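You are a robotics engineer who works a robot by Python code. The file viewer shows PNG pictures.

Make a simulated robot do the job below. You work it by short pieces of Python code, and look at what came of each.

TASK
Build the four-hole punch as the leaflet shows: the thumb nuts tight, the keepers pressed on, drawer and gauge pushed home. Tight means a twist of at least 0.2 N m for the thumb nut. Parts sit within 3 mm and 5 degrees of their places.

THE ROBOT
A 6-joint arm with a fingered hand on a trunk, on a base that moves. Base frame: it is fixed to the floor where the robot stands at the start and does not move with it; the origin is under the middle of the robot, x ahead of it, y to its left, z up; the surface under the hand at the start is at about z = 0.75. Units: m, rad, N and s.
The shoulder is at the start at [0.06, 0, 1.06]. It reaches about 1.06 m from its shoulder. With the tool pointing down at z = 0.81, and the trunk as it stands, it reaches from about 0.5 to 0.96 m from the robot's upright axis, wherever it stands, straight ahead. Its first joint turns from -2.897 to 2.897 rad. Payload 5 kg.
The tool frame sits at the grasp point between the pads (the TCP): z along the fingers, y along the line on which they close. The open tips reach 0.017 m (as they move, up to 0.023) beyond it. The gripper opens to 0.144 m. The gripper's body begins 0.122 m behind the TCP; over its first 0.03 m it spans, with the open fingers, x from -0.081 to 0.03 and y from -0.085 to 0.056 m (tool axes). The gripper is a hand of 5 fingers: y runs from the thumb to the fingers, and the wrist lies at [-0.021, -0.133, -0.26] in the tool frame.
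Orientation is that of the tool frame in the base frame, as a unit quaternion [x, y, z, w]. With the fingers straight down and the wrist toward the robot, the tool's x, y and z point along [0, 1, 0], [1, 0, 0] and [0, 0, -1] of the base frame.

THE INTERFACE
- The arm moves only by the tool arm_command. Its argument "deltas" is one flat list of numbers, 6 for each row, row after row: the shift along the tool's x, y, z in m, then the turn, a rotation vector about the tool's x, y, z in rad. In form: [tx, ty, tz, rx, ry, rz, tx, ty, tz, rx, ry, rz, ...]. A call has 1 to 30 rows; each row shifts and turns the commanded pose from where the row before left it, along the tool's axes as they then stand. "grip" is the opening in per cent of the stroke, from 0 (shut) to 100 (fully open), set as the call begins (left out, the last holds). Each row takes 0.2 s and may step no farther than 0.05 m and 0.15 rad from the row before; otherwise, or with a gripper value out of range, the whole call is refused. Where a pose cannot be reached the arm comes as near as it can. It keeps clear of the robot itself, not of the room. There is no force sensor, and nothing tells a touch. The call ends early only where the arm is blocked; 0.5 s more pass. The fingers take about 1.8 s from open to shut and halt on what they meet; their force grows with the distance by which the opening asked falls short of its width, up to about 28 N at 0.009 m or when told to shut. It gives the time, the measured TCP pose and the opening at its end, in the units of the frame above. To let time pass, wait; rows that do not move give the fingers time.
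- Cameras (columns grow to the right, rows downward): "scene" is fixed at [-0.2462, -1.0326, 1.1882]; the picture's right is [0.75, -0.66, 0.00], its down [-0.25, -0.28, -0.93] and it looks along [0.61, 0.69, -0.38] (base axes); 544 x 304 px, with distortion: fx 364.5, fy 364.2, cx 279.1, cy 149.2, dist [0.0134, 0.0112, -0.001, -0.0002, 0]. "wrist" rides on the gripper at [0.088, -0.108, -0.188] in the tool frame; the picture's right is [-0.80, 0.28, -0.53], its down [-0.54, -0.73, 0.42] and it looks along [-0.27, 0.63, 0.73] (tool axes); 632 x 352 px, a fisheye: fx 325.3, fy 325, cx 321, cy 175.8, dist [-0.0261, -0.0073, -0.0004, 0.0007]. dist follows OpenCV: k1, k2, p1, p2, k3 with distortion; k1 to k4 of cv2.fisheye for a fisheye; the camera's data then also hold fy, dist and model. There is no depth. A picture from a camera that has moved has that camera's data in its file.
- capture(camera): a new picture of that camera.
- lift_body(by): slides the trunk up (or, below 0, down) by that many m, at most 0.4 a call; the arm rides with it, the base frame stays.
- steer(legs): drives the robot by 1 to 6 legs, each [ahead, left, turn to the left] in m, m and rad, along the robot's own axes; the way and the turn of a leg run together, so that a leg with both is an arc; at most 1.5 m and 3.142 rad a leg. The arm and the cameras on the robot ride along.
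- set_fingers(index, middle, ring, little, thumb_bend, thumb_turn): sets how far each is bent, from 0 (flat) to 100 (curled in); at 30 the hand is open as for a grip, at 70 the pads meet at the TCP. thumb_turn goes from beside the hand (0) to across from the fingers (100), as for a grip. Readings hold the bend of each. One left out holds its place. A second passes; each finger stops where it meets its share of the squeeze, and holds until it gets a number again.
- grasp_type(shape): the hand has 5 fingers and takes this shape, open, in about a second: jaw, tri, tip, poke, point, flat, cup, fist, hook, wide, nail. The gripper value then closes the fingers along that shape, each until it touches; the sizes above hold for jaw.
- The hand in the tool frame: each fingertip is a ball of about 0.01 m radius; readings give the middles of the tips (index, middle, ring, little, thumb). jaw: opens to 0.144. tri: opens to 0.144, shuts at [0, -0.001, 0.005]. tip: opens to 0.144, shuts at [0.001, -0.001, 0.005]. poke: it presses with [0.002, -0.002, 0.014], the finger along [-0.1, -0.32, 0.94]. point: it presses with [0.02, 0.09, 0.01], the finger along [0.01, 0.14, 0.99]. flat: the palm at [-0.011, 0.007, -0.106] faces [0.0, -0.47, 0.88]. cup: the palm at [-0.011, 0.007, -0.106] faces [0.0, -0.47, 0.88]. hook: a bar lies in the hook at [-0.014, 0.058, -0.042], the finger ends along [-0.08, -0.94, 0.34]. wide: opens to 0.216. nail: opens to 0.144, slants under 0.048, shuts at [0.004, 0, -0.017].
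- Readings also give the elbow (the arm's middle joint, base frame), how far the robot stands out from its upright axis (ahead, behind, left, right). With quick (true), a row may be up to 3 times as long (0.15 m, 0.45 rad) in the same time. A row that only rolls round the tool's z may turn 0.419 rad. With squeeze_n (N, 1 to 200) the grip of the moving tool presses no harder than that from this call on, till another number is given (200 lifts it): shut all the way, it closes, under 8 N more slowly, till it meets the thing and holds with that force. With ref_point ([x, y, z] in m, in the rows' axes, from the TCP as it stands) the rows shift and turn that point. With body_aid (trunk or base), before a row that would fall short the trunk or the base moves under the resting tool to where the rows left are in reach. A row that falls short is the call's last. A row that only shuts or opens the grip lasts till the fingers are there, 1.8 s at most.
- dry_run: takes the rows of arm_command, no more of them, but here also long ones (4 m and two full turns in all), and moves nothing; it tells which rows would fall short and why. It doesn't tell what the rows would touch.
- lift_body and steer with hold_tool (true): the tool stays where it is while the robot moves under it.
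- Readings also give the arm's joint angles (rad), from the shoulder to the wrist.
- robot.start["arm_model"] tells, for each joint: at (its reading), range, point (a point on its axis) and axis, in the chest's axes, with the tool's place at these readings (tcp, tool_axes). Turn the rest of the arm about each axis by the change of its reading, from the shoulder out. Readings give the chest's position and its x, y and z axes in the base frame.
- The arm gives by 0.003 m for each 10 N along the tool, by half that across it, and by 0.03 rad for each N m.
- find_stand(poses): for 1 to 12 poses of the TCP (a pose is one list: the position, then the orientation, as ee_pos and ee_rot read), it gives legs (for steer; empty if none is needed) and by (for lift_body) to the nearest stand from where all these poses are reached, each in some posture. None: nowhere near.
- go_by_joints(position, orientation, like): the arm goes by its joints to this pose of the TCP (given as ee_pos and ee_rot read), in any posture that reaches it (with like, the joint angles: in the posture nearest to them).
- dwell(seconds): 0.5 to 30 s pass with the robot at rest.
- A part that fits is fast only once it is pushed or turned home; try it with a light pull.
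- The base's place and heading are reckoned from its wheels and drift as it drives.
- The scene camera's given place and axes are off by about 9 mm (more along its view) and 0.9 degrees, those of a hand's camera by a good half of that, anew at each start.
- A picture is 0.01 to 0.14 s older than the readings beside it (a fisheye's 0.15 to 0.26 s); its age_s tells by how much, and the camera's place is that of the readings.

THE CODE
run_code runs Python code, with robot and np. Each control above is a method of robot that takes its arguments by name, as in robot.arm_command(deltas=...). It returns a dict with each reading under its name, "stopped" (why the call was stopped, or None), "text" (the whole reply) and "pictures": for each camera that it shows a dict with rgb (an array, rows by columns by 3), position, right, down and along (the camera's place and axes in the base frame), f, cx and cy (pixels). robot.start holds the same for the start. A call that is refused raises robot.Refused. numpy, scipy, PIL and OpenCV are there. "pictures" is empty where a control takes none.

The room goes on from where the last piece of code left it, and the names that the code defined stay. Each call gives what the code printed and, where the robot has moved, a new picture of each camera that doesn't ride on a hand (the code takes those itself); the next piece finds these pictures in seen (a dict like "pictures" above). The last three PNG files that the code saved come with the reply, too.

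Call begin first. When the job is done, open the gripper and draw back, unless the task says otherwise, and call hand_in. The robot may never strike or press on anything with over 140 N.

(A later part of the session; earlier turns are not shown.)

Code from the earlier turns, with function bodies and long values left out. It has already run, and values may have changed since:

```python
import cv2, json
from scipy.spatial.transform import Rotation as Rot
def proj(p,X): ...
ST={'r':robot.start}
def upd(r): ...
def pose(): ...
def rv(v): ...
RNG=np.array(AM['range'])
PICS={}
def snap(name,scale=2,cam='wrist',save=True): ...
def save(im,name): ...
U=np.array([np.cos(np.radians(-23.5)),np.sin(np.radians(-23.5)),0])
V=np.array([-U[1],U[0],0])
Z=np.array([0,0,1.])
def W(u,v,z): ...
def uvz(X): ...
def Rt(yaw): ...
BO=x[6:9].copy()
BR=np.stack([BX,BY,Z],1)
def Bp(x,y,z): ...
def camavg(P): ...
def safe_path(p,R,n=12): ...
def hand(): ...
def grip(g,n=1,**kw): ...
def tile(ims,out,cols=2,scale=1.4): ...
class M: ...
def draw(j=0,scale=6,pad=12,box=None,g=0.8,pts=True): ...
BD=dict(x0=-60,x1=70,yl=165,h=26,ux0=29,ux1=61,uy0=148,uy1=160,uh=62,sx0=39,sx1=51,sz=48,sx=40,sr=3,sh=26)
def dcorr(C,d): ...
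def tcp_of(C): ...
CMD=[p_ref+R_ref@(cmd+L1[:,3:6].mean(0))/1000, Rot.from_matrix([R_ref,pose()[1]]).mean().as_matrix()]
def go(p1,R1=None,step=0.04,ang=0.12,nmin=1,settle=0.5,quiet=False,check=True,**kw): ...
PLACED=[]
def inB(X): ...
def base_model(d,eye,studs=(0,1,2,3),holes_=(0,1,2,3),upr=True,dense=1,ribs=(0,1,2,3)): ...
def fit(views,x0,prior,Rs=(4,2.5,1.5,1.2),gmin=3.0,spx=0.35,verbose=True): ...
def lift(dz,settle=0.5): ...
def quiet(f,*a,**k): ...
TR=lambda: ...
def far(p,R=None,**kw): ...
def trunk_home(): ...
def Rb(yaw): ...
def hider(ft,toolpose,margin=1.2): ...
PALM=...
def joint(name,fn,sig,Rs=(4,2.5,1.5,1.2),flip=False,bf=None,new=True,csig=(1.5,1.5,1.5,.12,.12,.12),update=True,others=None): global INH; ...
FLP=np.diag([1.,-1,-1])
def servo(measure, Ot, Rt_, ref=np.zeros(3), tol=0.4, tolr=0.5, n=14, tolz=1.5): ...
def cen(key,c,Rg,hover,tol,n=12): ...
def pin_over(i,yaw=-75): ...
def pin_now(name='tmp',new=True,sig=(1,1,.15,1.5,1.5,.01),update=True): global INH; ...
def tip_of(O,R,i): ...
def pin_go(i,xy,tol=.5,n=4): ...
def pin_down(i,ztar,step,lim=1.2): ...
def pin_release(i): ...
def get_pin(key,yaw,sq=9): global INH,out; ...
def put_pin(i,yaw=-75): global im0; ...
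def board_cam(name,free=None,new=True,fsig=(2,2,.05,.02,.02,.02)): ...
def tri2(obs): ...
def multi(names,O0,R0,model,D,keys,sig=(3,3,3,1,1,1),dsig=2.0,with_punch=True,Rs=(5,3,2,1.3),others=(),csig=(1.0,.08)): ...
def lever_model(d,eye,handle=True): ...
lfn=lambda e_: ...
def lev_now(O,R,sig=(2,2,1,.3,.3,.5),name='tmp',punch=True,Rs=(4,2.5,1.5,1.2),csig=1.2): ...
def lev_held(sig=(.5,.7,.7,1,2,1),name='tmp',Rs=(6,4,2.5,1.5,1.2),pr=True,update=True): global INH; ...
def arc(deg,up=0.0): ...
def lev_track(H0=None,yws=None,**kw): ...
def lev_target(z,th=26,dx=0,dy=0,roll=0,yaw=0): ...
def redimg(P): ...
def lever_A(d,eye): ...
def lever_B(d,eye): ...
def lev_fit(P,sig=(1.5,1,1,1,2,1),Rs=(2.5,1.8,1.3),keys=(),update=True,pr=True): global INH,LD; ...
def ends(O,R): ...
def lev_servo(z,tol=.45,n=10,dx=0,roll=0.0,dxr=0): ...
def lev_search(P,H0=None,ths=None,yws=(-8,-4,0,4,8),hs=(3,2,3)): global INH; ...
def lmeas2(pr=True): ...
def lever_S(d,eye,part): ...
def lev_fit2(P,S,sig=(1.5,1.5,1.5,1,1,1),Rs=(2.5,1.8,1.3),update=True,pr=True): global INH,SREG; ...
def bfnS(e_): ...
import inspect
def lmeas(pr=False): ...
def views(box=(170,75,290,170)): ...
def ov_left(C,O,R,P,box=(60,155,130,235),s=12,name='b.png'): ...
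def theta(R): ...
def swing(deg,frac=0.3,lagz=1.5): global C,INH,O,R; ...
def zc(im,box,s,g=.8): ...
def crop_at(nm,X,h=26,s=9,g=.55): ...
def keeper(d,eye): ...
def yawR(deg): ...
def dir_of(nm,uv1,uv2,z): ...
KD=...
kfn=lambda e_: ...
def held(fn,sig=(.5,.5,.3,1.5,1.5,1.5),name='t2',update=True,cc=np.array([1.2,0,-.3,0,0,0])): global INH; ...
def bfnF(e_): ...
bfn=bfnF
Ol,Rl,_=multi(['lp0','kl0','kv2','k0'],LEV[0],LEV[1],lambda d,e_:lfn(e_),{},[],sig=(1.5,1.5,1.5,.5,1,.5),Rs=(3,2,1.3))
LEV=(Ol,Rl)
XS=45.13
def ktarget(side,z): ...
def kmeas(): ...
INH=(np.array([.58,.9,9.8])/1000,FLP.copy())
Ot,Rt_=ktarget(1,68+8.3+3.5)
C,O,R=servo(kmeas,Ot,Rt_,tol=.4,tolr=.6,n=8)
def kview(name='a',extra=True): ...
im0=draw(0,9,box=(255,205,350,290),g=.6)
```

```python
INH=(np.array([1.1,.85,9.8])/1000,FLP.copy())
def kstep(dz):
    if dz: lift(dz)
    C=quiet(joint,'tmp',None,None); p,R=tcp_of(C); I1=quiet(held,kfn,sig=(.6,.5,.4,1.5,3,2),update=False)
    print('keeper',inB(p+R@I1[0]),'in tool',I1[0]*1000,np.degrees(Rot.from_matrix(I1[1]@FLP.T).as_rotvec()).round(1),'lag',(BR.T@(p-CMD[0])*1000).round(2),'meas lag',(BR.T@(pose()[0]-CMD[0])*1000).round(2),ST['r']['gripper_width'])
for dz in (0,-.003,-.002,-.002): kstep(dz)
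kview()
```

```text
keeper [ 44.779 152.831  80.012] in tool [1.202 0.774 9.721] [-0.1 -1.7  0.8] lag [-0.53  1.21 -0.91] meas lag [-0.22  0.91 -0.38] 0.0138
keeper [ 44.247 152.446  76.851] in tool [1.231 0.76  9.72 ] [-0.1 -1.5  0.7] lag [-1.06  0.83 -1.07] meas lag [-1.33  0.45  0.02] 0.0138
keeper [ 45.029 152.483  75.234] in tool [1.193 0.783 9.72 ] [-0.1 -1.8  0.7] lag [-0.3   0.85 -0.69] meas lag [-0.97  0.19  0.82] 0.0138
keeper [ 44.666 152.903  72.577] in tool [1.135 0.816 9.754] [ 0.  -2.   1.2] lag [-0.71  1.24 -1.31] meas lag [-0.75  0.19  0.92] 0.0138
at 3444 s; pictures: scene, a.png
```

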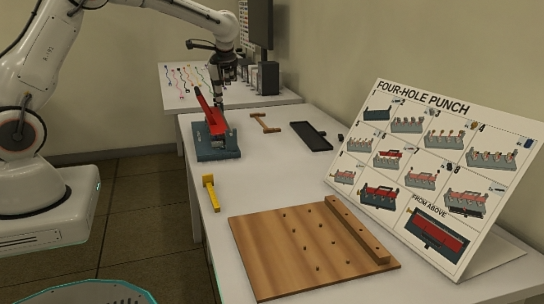

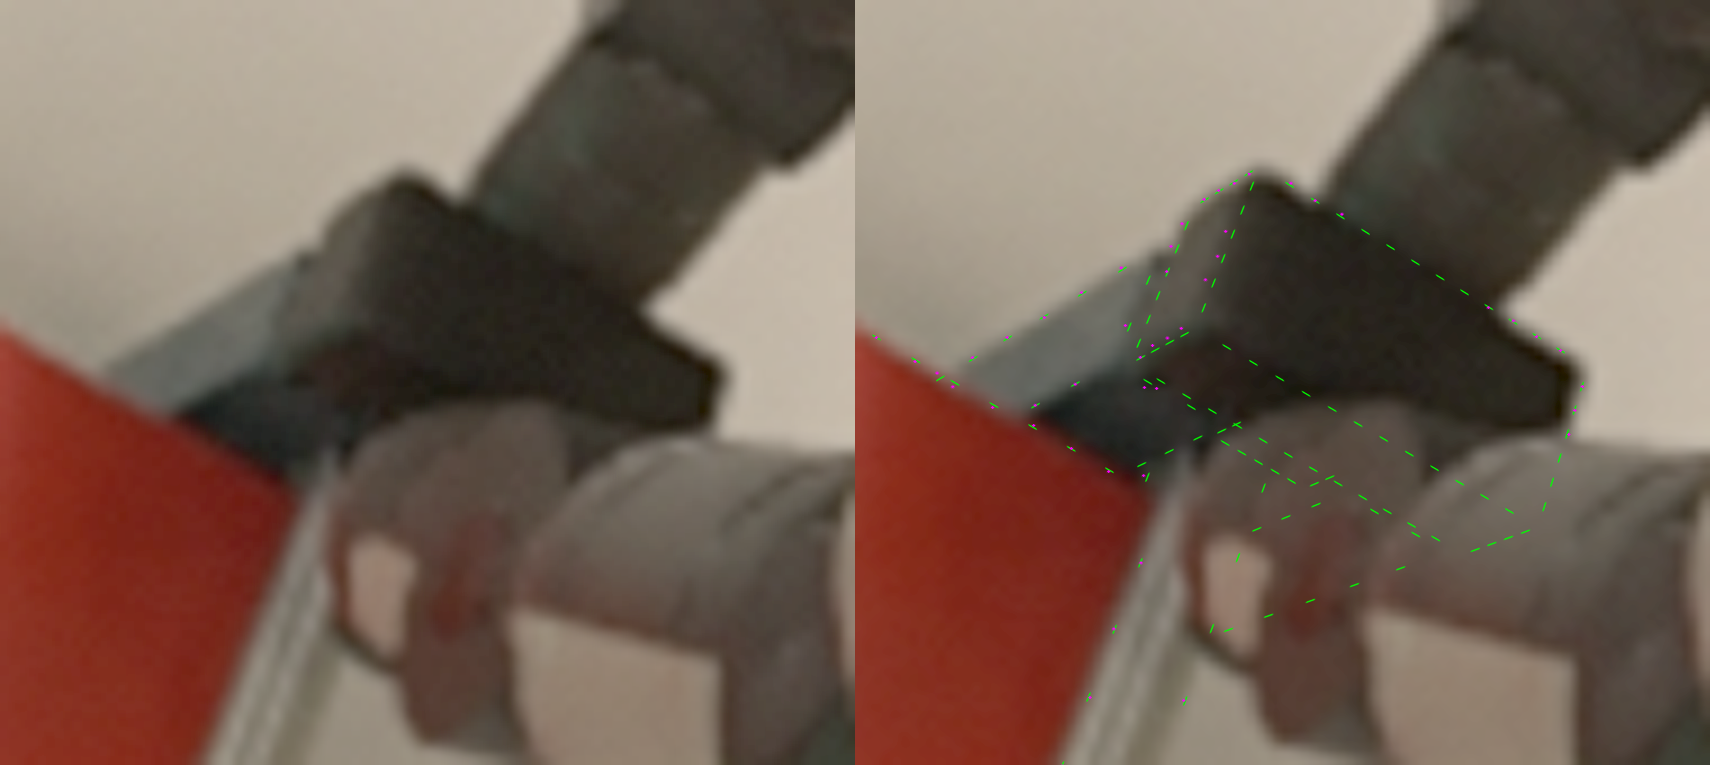

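```python
for dz in (-.0015,-.0015,-.0015,-.0015): kstep(dz)
kview(); hand()
```

```text
keeper [ 45.346 152.514  71.464] in tool [0.504 1.113 9.577] [ 0.5 -2.5 -2.4] lag [-0.66  0.56 -1.1 ] meas lag [-1.19 -0.71  0.52] 0.0125
keeper [ 45.536 152.999  70.652] in tool [0.255 1.414 9.364] [ 0.6 -4.5 -2.1] lag [-0.72  0.74 -0.63] meas lag [-1.52  2.15  1.32] 0.0129
keeper [ 45.543 152.464  68.104] in tool [0.601 0.691 9.658] [-0.3 -3.2  0.7] lag [-0.37  0.92 -1.38] meas lag [-0.43 -0.21  0.12] 0.0127
keeper [ 45.817 153.19   67.853] in tool [0.161 1.371 9.399] [ 0.8 -4.4 -2. ] lag [-0.57  0.96 -0.39] meas lag [-1.47  0.5   0.72] 0.0127
tip 0.0127 [69.0, 100.0, 100.0, 100.0, 68.0, 100.0] [[1.7, 12.6, 3.8], [-12.2, -3.5, -84.2], [-36.3, -6.0, -93.4], [-52.0, -7.8, -98.8], [-0.4, -13.1, 3.5]]
at 3449 s; pictures: scene, a.png
```

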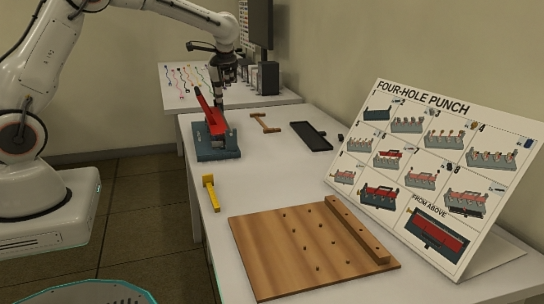

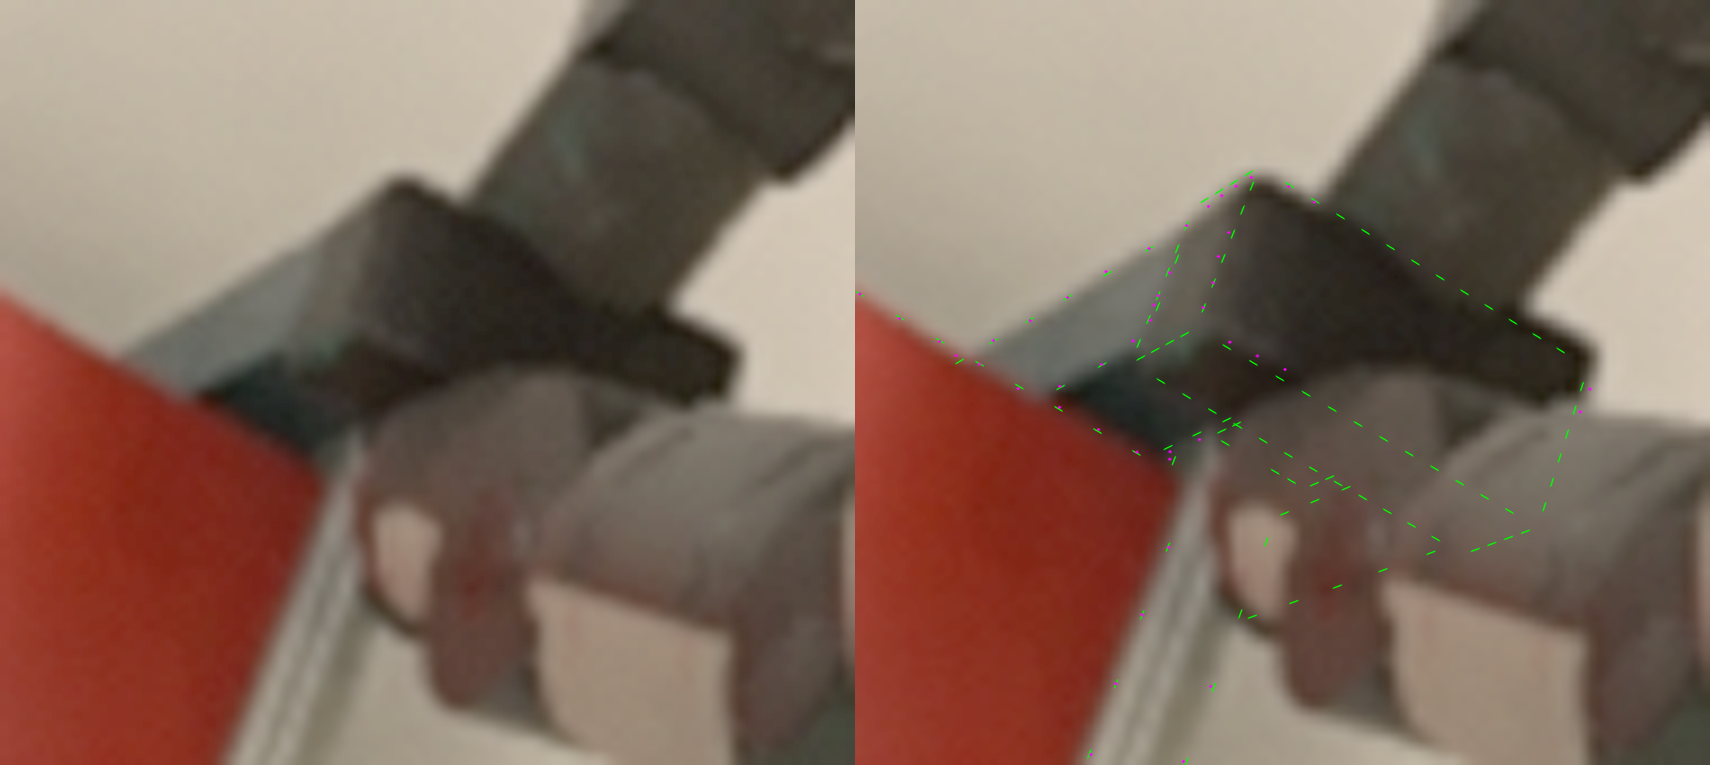

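```python
C=quiet(joint,'tmp',None,None); p,R=tcp_of(C)
for sg in ((2,.3,3,1,6,1),(2,2,.3,1,1,6),(2,1,3,4,6,4)):
    I1=held(kfn,sig=sg,update=False); print(inB(p+R@I1[0]))
im0=draw(0,9,box=(255,205,350,290),g=.6)
S=snap('sc',cam='scene',save=False)
tile([im0,zc(S['rgb'],(195,90,240,135),17,.7)],'a',scale=1)
```

```text
in tool [0.3   0.946 8.528] rot [ 0.528 -5.549 -1.386] sd [0.264 0.284 0.503 0.932 0.904 0.57 ] n 27 0.27
[ 45.685 152.738  68.744]
in tool [0.392 1.599 9.743] rot [ 0.013 -0.743 -3.692] sd [0.219 0.287 0.296 0.962 0.818 0.733] n 26 0.51
[ 45.601 153.396  67.531]
in tool [0.287 0.858 8.771] rot [ 3.261 -5.277 -1.77 ] sd [0.469 0.682 0.982 1.862 0.895 0.64 ] n 30 0.27
[ 45.698 152.651  68.501]
at 3449 s; pictures: a.png
```

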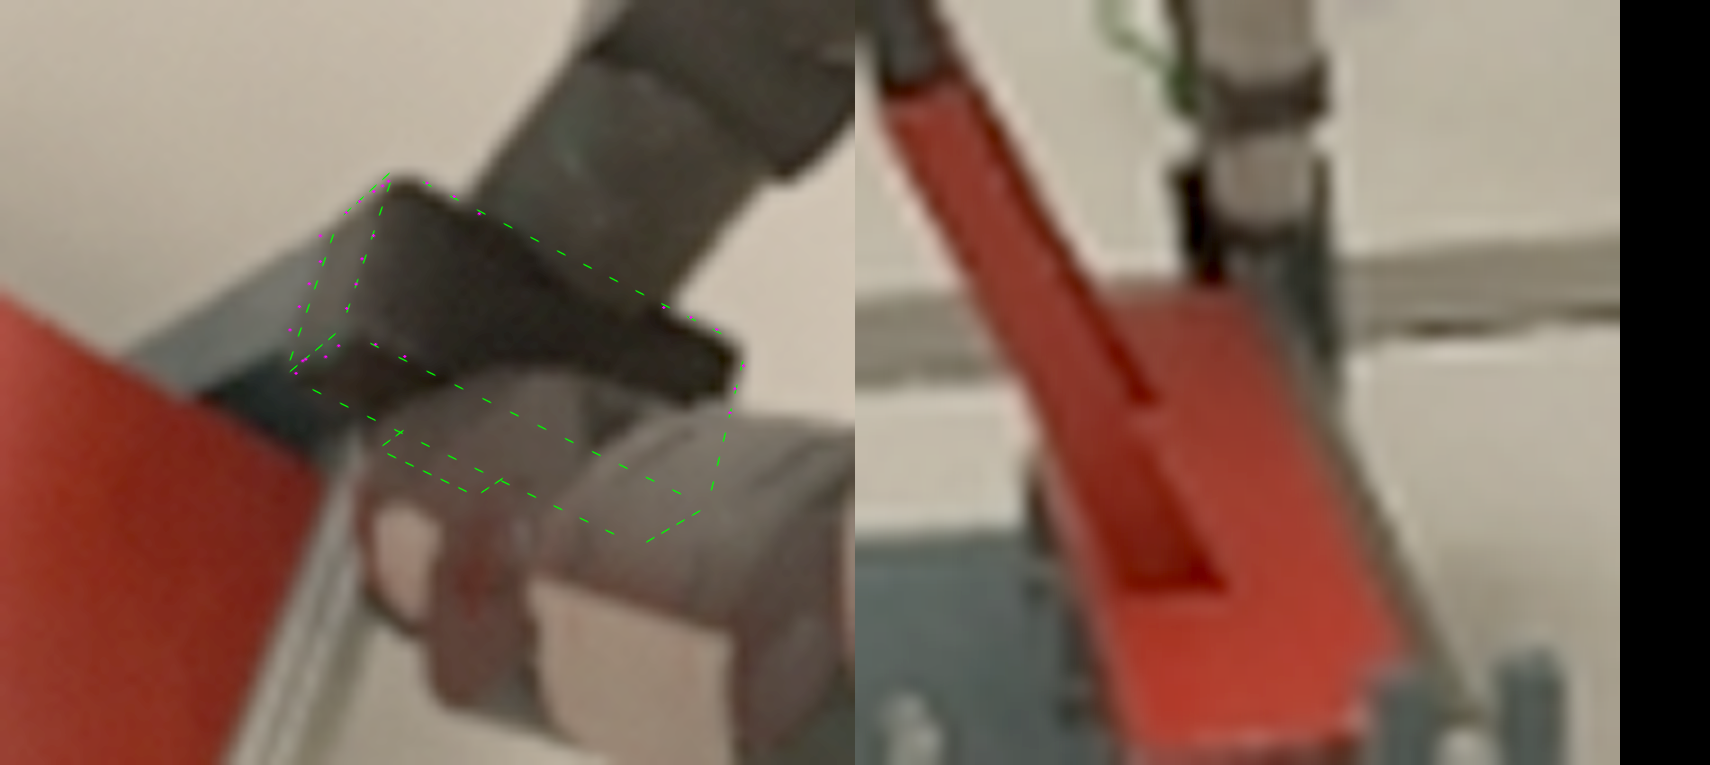

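```python
grip(11,3); grip(16,3); grip(20,2); lift(0.012); lift(0.02)
def kfit(side,O0=None,R0=None,name='tmp',sig=(1.5,1,2,2,4,2),new=True,Rs=(3,2,1.5,1.2)):
    P=snap(name,save=False) if new else PICS[name]; C0=camavg(P)
    if O0 is None: O0,R0=Bp(XS,side*152.65,68.5),BR
    def v(x): return dcorr(C0,x[:6]),[(BO,BR,bfn)]+PLACED+[(O0+BR@x[6:9]/1000,R0@rv(np.radians(x[9:12])),kfn)],PALM
    v.hide=hider(P['rd']['fingertips'],tcp_of); sg=np.r_[[1.3]*3,[.1]*3,sig]
    x,sd=quiet(fit,[v],np.zeros(12),lambda x:x/sg,Rs=Rs); C,objs,_=v(x); O,R,_=objs[-1]
    print('keeper',inB(O),np.degrees(Rot.from_matrix(BR.T@R).as_rotvec()).round(1),'sd',sd[6:].round(2),'| tcp',inB(tcp_of(C)[0]),'lag',(BR.T@(tcp_of(C)[0]-CMD[0])*1000).round(2)); return C,O,R
def kdraw(C,O,name='a',P=None,h=36,s=11):
    uv=np.round(proj(C,O)[0]).astype(int); box=(uv[0]-h,uv[1]-h,uv[0]+h,uv[1]+h); tile([zc((P or PICS['tmp'])['rgb'],box,s,.55),draw(0,s,box=box,g=.55)],name,scale=1)
C,O,R=kfit(1); kdraw(C,O)
```

```text
keeper [ 44.866 152.127  68.441] [-0.3 -1.5 -0.6] sd [0.41 0.48 0.98 0.88 0.93 0.66] | tcp [ 45.69  151.627 108.66 ] lag [-0.82  0.81 -0.98]
at 3455 s; pictures: scene, a.png
```

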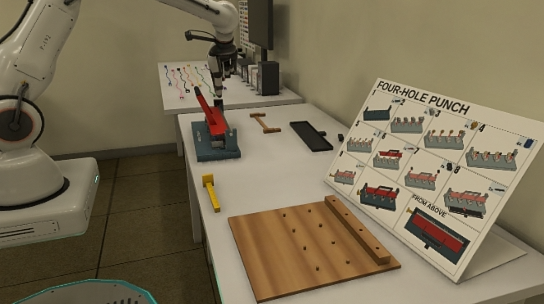

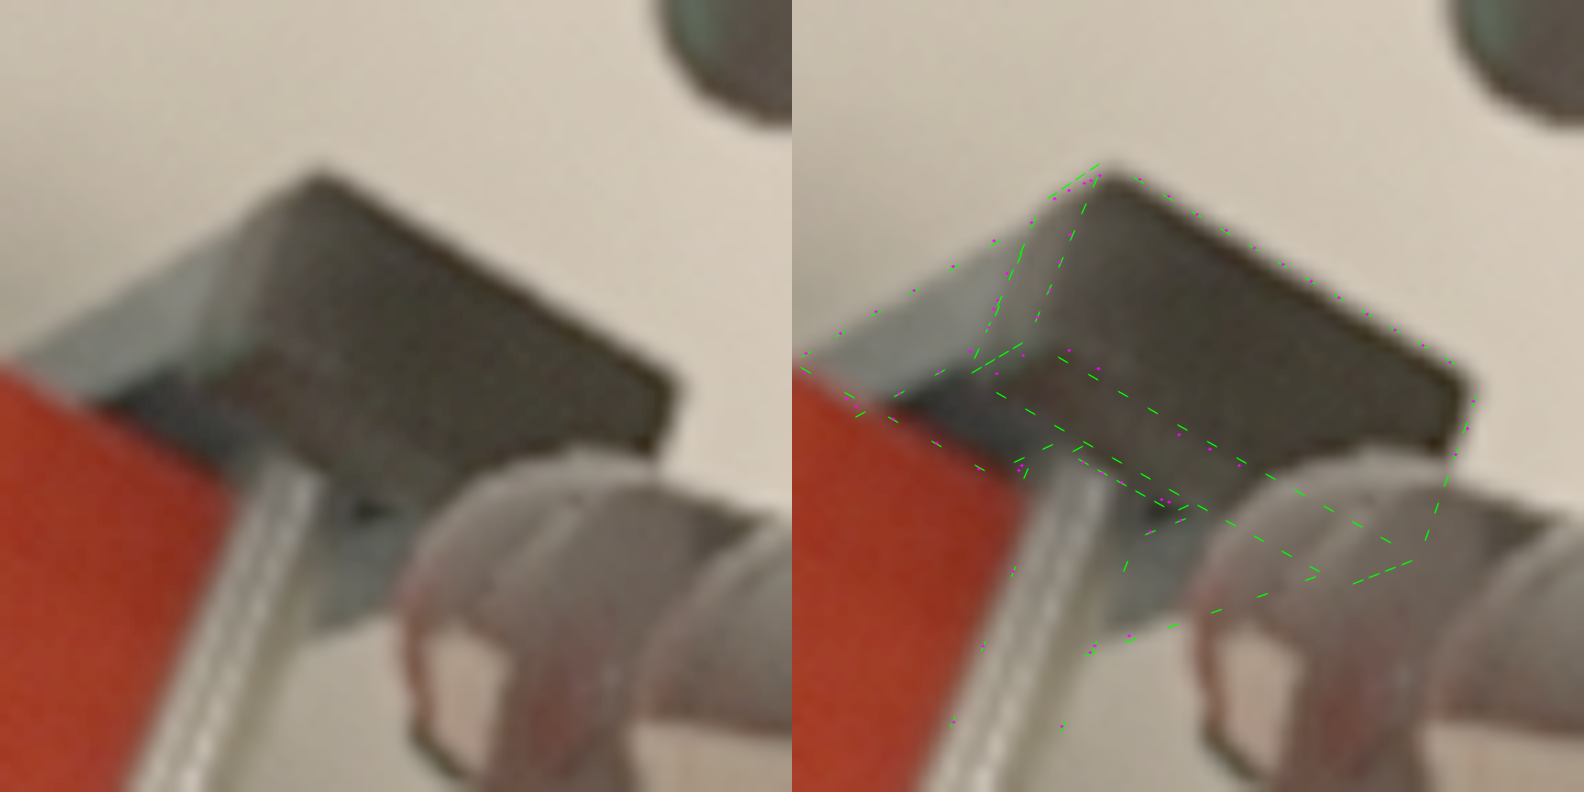

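```python
KL=(O,R); PICS['kL0']=PICS['tmp']
lift(0.02); trunk_home(); upd(robot.grasp_type(shape='poke')); upd(robot.dwell(seconds=1)); hand()
C,O,R=kfit(1,*KL); p,Rr=tcp_of(C)
ft=np.array(ST['r']['fingertips'])[0]; print(ft)
tgt=Bp(XS,152.65,79.5+10+8)
go(CMD[0]+tgt-(p+Rr@ft),step=.01,quiet=True)
C,O,R=kfit(1,*KL); p,Rr=tcp_of(C); print('tip centre',inB(p+Rr@ft)); kdraw(C,O,h=50,s=8)
```

```text
poke 0.0 [71.0, 93.0, 95.0, 96.0, 100.0, 100.0] [[4.2, -1.5, 4.2], [-13.1, -4.8, -67.3], [-34.6, -10.1, -78.3], [-53.0, -11.9, -87.6], [8.9, -5.9, -58.3]]
keeper [ 44.659 152.827  69.067] [ 0.1 -3.5 -2.2] sd [0.47 0.61 1.26 1.67 1.57 1.13] | tcp [ 45.471 151.58   89.572] lag [-1.04  0.76 -1.07]
[ 0.004 -0.002  0.004]
keeper [ 43.916 152.88   70.839] [-2.1 -1.7 -0.8] sd [0.43 0.52 1.08 1.24 2.17 1.08] | tcp [ 50.09  153.103 102.506] lag [-0.27 -0.27 -0.27]
tip centre [ 45.894 151.614  98.298]
at 3462 s; pictures: scene, a.png
```

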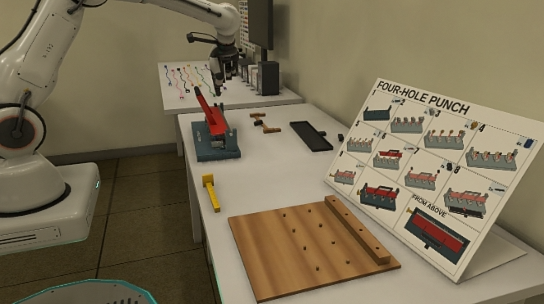

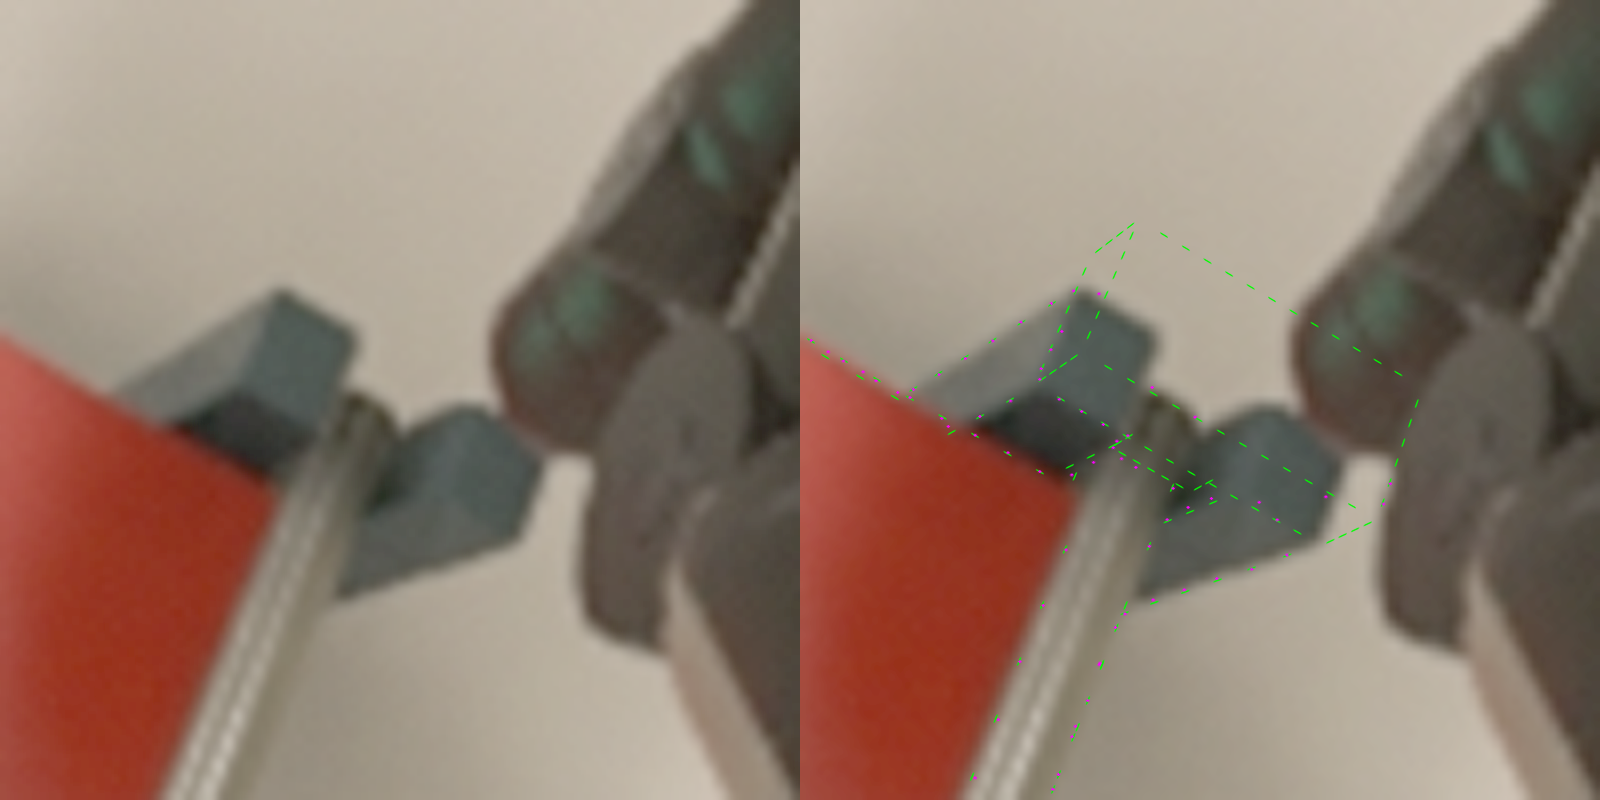

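```python
go(CMD[0]+Z*0.06,quiet=True)
upd(robot.grasp_type(shape='tip')); grip(25,2)
P=snap('f0',save=False); S=snap('sc',cam='scene',save=False)
far(W(0.50,0.26,0.93),Rt(45),quiet=True); snap('f1',save=False)
far(W(0.54,0.20,0.88),Rt(0),quiet=True); snap('f2',save=False)
tile([PICS['f0']['rgb'],PICS['f1']['rgb'],PICS['f2']['rgb'],cv2.resize(S['rgb'][90:178,180:338],None,fx=4,fy=4,interpolation=cv2.INTER_CUBIC)],'a',scale=1.5)
```

```text
at 3471 s; pictures: scene, a.png
```

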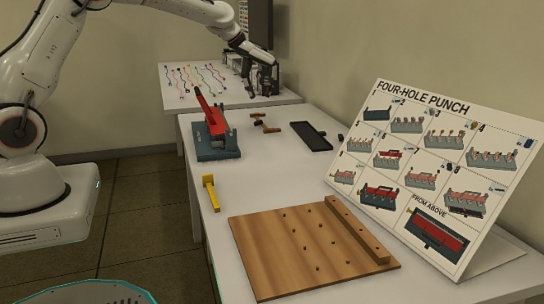

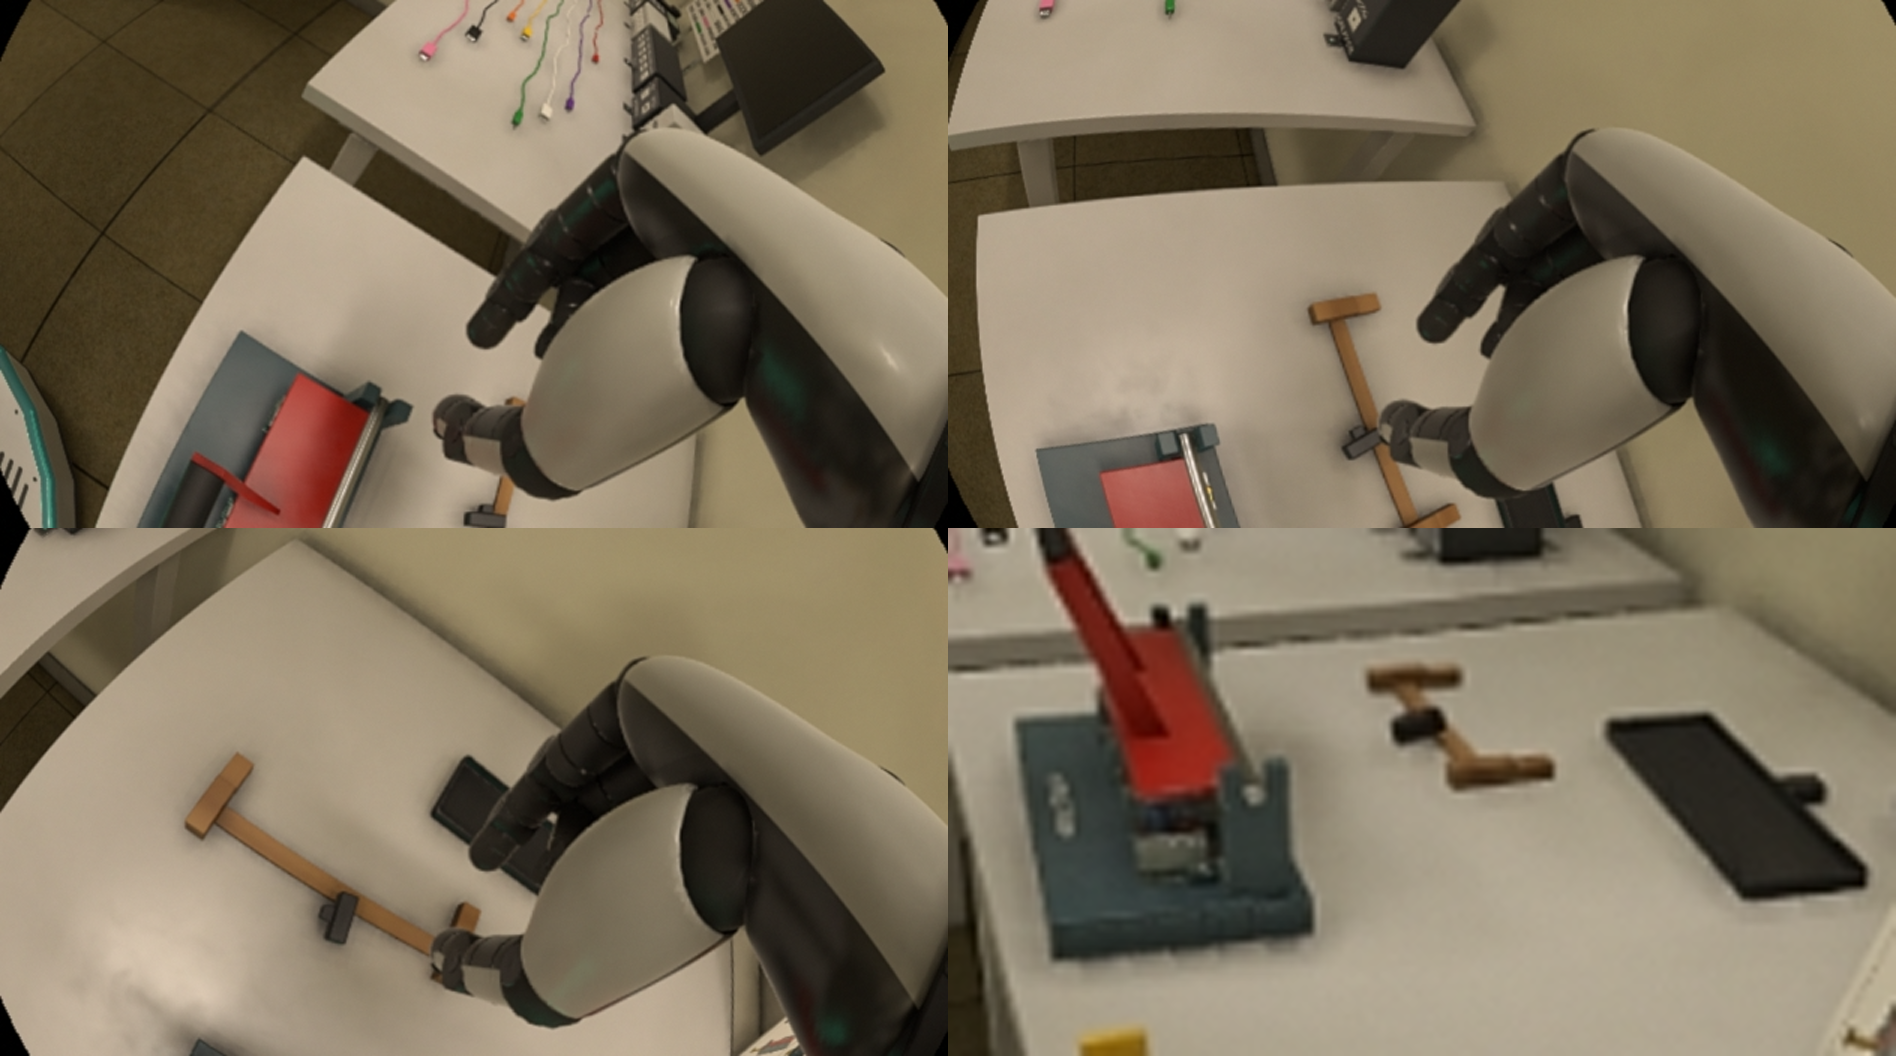

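```python
K0,e=tri2([('f1',(276,294)),('f2',(227,259)),('f0',(323,343))]); print(uvz(K0),e)
u0,v0=uvz(K0)[:2]
for i,(du,dv,z,yw) in enumerate([(0.0,-0.04,0.83,0),(-0.02,-0.03,0.83,-40),(0.03,-0.03,0.83,45),(0.04,0.0,0.84,85)]):
    far(W(u0+du,v0+dv,z),Rt(yw),quiet=True); snap('fv%d'%i,save=False)
tile([crop_at(n,K0,h=32,s=7) for n in ('fv0','fv1','fv2','fv3','f1','f2')],'a',cols=3,scale=1)
```

```text
[0.536 0.232 0.771] [0.6, 2.3, 1.2]
at 3480 s; pictures: scene, a.png
```

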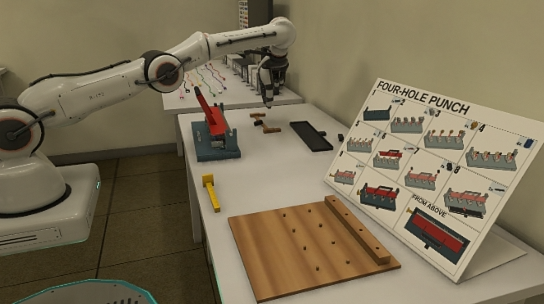

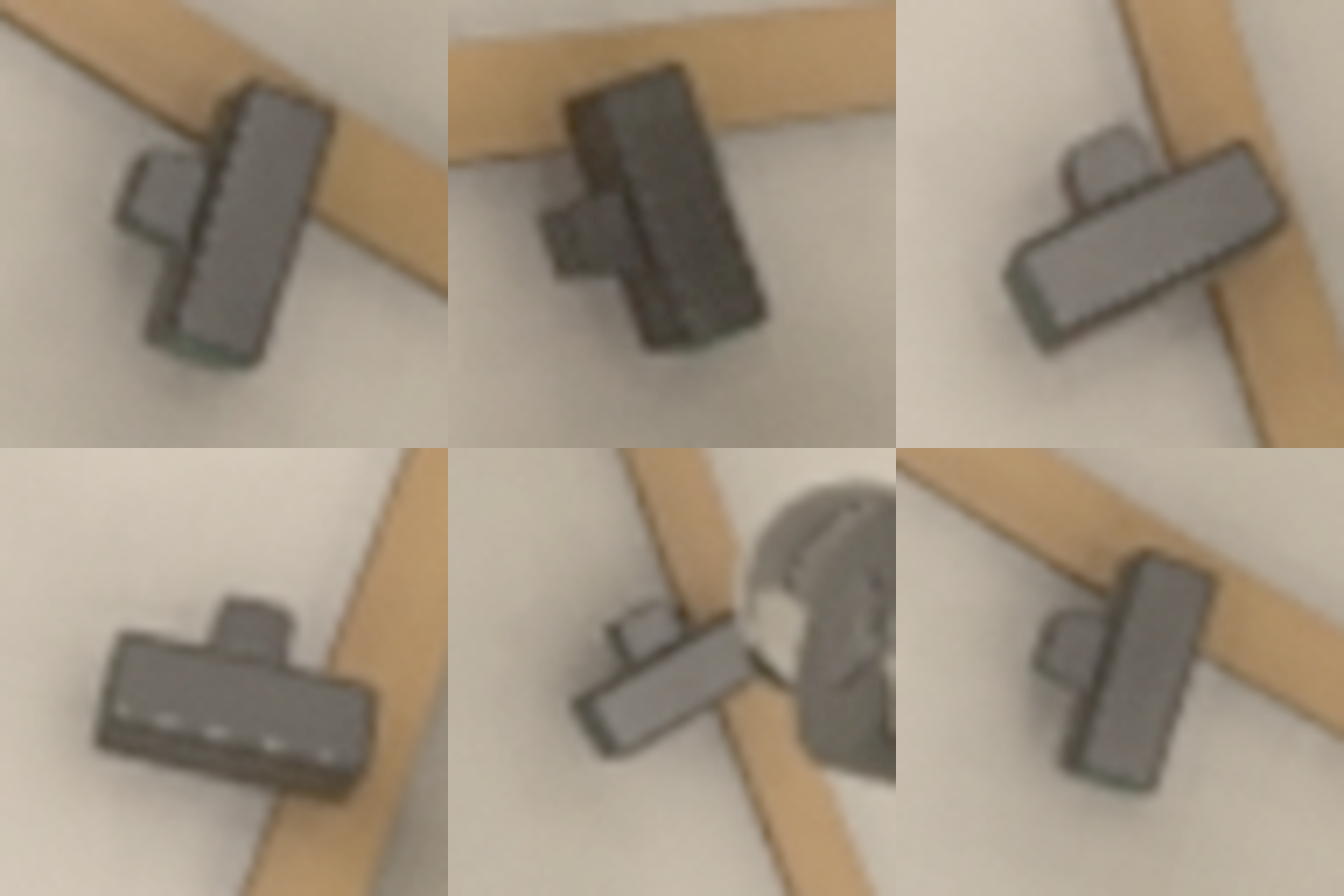

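```python
a_,b_,yw=dir_of('fv3',tuple(proj(camavg(PICS['fv3']),K0)[0]+np.array([(115-224)/7,(680-672)/7])),tuple(proj(camavg(PICS['fv3']),K0)[0]+np.array([(368-224)/7,(725-672)/7])),0.771); print(a_,b_,yw)
R0=yawR(yw)@rv([0,np.radians(-8),0])@np.array([[1,0,0],[0,0,-1],[0,1,0.]])
O0=W(*((a_+b_)/2)[:2],0.7535+0.0105)-R0[:,2]*0.0054
OF,RF,KD3=multi(['fv0','fv1','fv2','fv3','f2'],O0,R0,keeper,KD,['a','b','h','ta','tb','td'],sig=(3,3,3,5,5,5),with_punch=False,csig=(.8,.06))
print(np.c_[U,V,Z].T@RF)
tile([draw(j,8,pad=8) for j in range(4)],'a',cols=4,scale=1)
```

```text
[0.523 0.225 0.771] [0.555 0.234 0.771] 16.192754892262577
fit n [78, 83, 73, 77, 82] med|r| [0.22, 0.18, 0.45, 0.14, 0.17]
{'a': (16.68, 0.08), 'b': (8.74, 0.16), 'h': (11.26, 0.08), 'ta': (5.0, 0.1), 'tb': (1.15, 0.28), 'td': (9.96, 0.1)}
at [538.598 234.821 763.385] rot [89.435 -0.291 16.767] sd [0.401 1.201 0.392 0.277 0.164 0.319]
[[ 0.965 -0.187  0.181]
 [ 0.181 -0.017 -0.983]
 [ 0.187  0.982  0.017]]
at 3480 s; pictures: a.png
```

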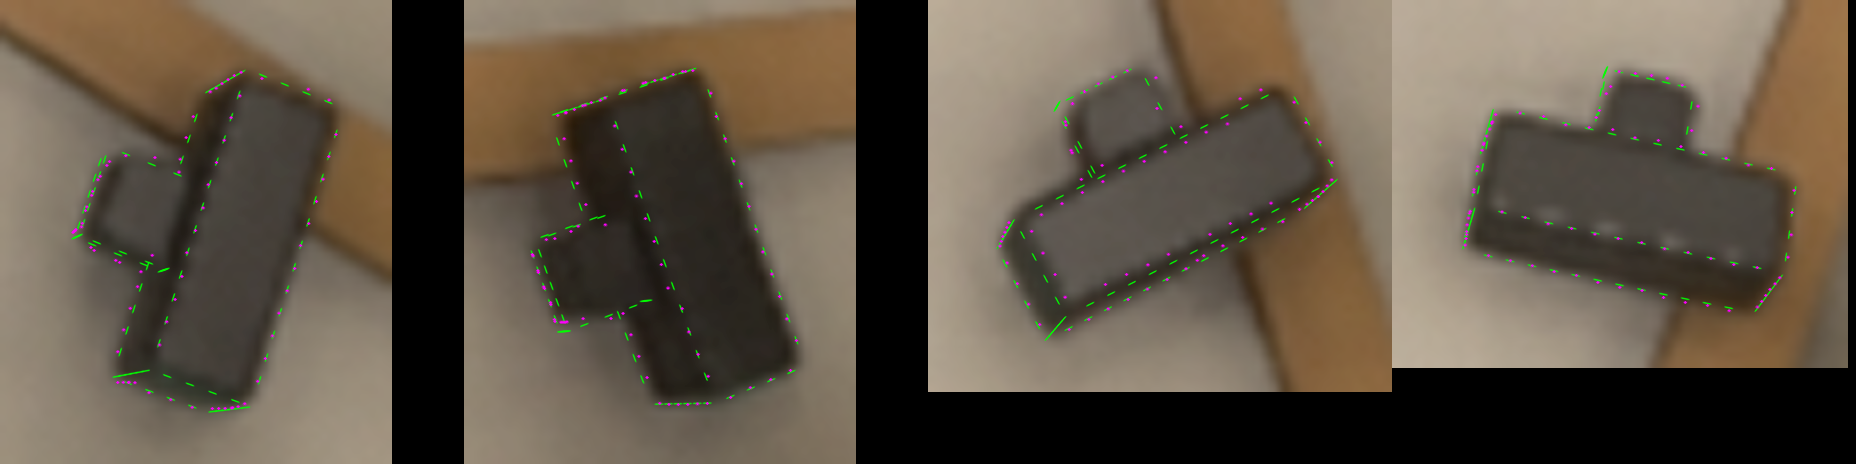

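```python
KD.update(a=16.6,b=7.65,ta=4.9)
OF,RF,KD3=multi(['fv0','fv1','fv2','fv3','f2'],OF,RF,keeper,KD,['h','ta','td'],sig=(2,2,2,5,5,5),with_punch=False,csig=(.8,.06),Rs=(3,2,1.3))
print(np.c_[U,V,Z].T@RF)
tile([draw(j,8,pad=8) for j in range(4)],'a',cols=4,scale=1)
def tilt(yaw,al): return Rt(yaw)@rv([0,np.radians(al),0])
print('check: +al ->',(np.c_[U,V,Z].T@tilt(0,30))[:,0])
q0=np.array(ST['r']['joint angles'])
for nm,p,R in [('pick',W(.538,.23,.765),tilt(10,35)),('pick-',W(.538,.23,.765),tilt(10,-35)),('left+',Bp(45,152,78),tilt(0,-55)),('left-',Bp(45,152,78),tilt(0,55)),('tab',W(.6,-.05,.768),tilt(90,-55)),('tab',W(.6,-.05,.768),tilt(70,-55)),('tab',W(.6,-.05,.768),tilt(50,-55))]:
    print(nm,safe_path(p,R,10))
print(RNG)
```

```text
fit n [72, 80, 78, 81, 85] med|r| [0.21, 0.12, 0.42, 0.23, 0.22]
{'h': (11.3, 0.07), 'ta': (4.67, 0.07), 'td': (8.61, 0.08)}
at [537.985 234.936 765.425] rot [90.041 -0.067 16.534] sd [0.362 0.622 0.364 0.328 0.164 0.327]
[[ 0.967 -0.181  0.182]
 [ 0.18  -0.027 -0.983]
 [ 0.183  0.983  0.007]]
check: +al -> [-0.     0.866  0.5  ]
pick (np.float64(0.0), np.float64(0.44), np.float64(0.34), array([-0.326,  0.663,  0.   ,  1.586,  1.212,  0.444, -0.901]))
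pick- (np.float64(0.0), np.float64(0.71), np.float64(0.47), array([-0.76 ,  0.941,  0.   ,  1.03 , -1.303,  1.251,  0.475]))
left+ (np.float64(0.0), np.float64(0.83), np.float64(0.58), array([-1.004,  1.013,  0.   ,  0.825, -1.734,  2.054,  0.067]))
left- (np.float64(0.0), np.float64(0.55), np.float64(0.47), array([-0.447,  0.272,  0.   ,  2.148,  2.196,  0.553, -1.546]))
tab (np.float64(0.0728), np.float64(0.69), np.float64(0.51), array([ 0.008,  0.565,  0.   ,  1.644,  1.088,  0.691, -3.002]))
tab (np.float64(0.0626), np.float64(0.31), np.float64(0.52), array([-0.088,  0.497,  0.   ,  1.769,  1.52 ,  0.307, -3.002]))
tab (np.float64(0.0), np.float64(0.09), np.float64(0.53), array([-0.249,  0.52 ,  0.   ,  1.929,  0.566, -0.501, -1.354]))
[[-2.862  2.862]
 [-1.466  2.059]
 [ 0.     0.   ]
 [ 0.035  2.566]
 [-2.862  2.862]
 [-2.862  2.862]
 [-3.002  3.002]]
at 3480 s; pictures: a.png
```

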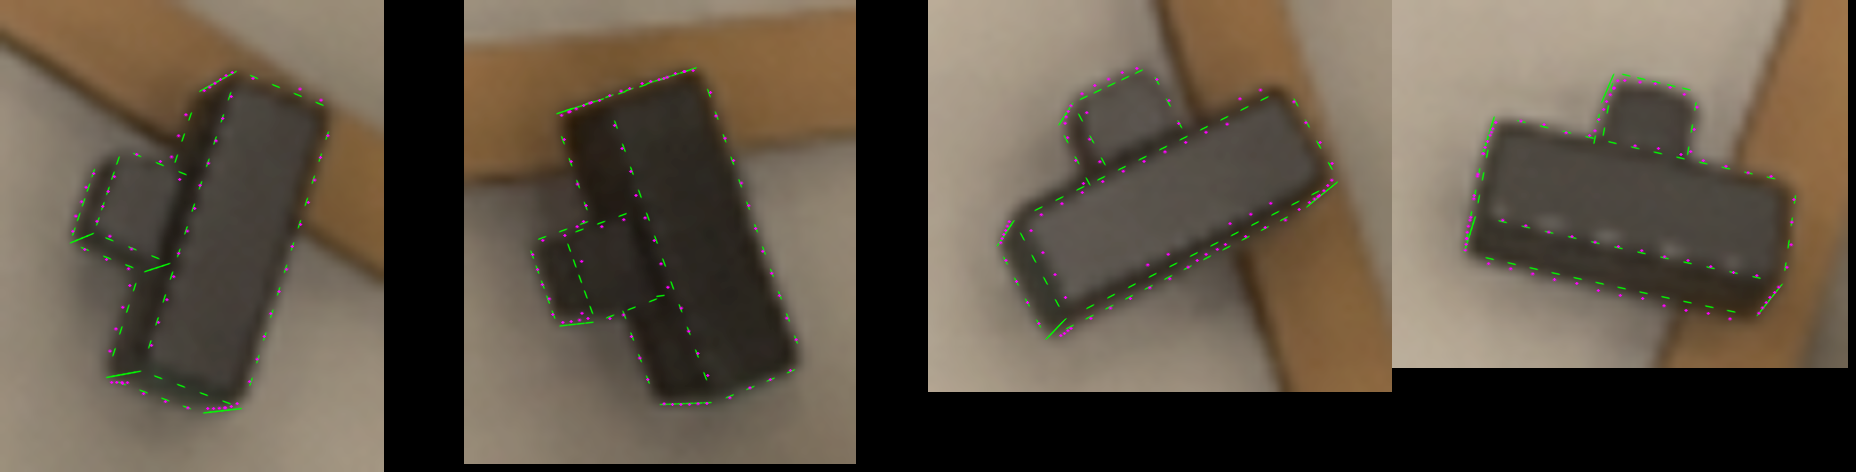

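```python
KD.update(td=8.6,ta=4.8)
OF=W(*uvz(OF)[:2],0.7645)+RF[:,2]*0.0003; BOARD={'kA':(OF,RF,kfn)}
RgF=Rt(10.5)@rv([np.radians(-5),0,0])@rv([0,np.radians(22),0])
G=OF+RF[:,2]*0.0054; TC=W(*uvz(G)[:2],0.7535+0.0135)-RgF@np.array([.7,-.3,4.5])/1000; cF=RgF.T@(OF-TC); print(cF*1000,uvz(TC))
grip(28,2)
far(TC+Z*0.07,Rt(20),quiet=True); far(TC+Z*0.035,RgF,quiet=True)
d=cen('kA',cF,RgF,0.025,0.8); im0=draw(0,6,pad=45); hand()
S=snap('sc',cam='scene',save=False); tile([im0,zc(S['rgb'],(235,70,315,145),10,.7)],'a',scale=1)
```

```text
[ 4.774 -0.515  8.83 ] [0.539 0.227 0.771]
Traceback (most recent call last):
  File "code264", line 6, in <module>
    far(TC+Z*0.07,Rt(20),quiet=True); far(TC+Z*0.035,RgF,quiet=True)
                                      ~~~^^^^^^^^^^^^^^^^^^^^^^^^^^^
  File "code51", line 4, in far
    def far(p,R=None,**kw): r=go(p,R,**kw); blend(); return r
                              ~~^^^^^^^^^^
  File "code34", line 10, in go
    if e_>0.001 or q5<0.3: raise RuntimeError('path bad %s %s %s %s'%(e_,q5,j,q))
                           ^^^^^^^^^^^^^^^^^^^^^^^^^^^^^^^^^^^^^^^^^^^^^^^^^^^^^^
RuntimeError: path bad 0.0 0.27 0.17 [-0.406  0.553  0.     1.598  0.613  0.271 -0.337]
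at 3484 s; pictures: scene
```

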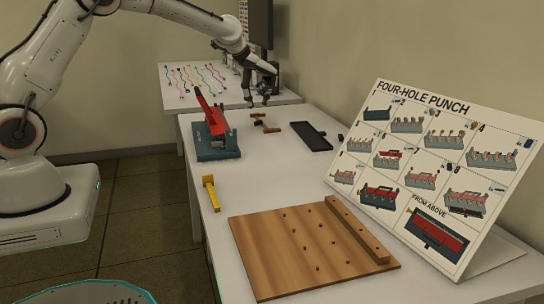

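```python
print(TR(), ST['r']['chest'] if 'chest' in ST['r'] else list(ST['r'].keys()))
go(CMD[0]+Z*0.10,quiet=True); lift(-0.09); print(TR(),uvz(pose()[0]))
print(safe_path(TC+Z*0.035,RgF,6),safe_path(TC,RgF,6))
```

```text
[-0.349, 0.241] ['stopped', 'text', 't', 'ee_pos', 'ee_rot', 'gripper_width', 'shape', 'bend', 'fingertips', 'joint angles', 'elbow', 'trunk travel left (down, up)', 'robot x, y, heading', 'stands out', 'chest position', 'chest axes', 'pictures']
[-0.259, 0.331] [0.539 0.226 0.852]
(np.float64(0.0), np.float64(0.45), np.float64(0.16), array([-0.406,  0.45 ,  0.   ,  1.523,  0.281,  0.45 , -0.084])) (np.float64(0.0), np.float64(0.37), np.float64(0.21), array([-0.406,  0.484,  0.   ,  1.562,  0.385,  0.373, -0.153]))
at 3488 s; pictures: scene
```

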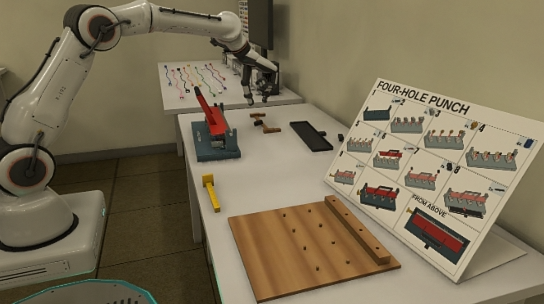

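```python
go(CMD[0]+Z*0.04,quiet=True); lift(-0.04)
far(TC+Z*0.04,RgF,quiet=True); print(TR())
d=cen('kA',cF,RgF,0.025,0.8); im0=draw(0,6,pad=45); hand(); print(TR(),ST['r']['joint angles'])
S=snap('sc',cam='scene',save=False); tile([im0,zc(S['rgb'],(235,70,315,145),10,.7)],'a',scale=1)
```

```text
[-0.219, 0.371]
d [ -0.78  -0.16 -12.28] [-0.17 -0.11  0.21]
d [ 1.42 -1.01 -1.86] [-0.19 -0.11  0.2 ]
d [-1.37  0.98  1.29] [-0.19 -0.06  0.09]
d [-0.22  0.1   1.2 ] [-0.14 -0.02  0.13]
tip 0.0385 [59.0, 93.0, 95.0, 96.0, 59.0, 100.0] [[1.2, 28.5, 5.8], [-12.2, -5.1, -67.0], [-34.8, -9.9, -78.8], [-51.7, -12.6, -87.7], [0.3, -31.9, 4.2]]
[-0.219, 0.371] [-0.407, 0.426, 0.0, 1.485, 0.213, 0.52, -0.044]
at 3496 s; pictures: scene, a.png
```

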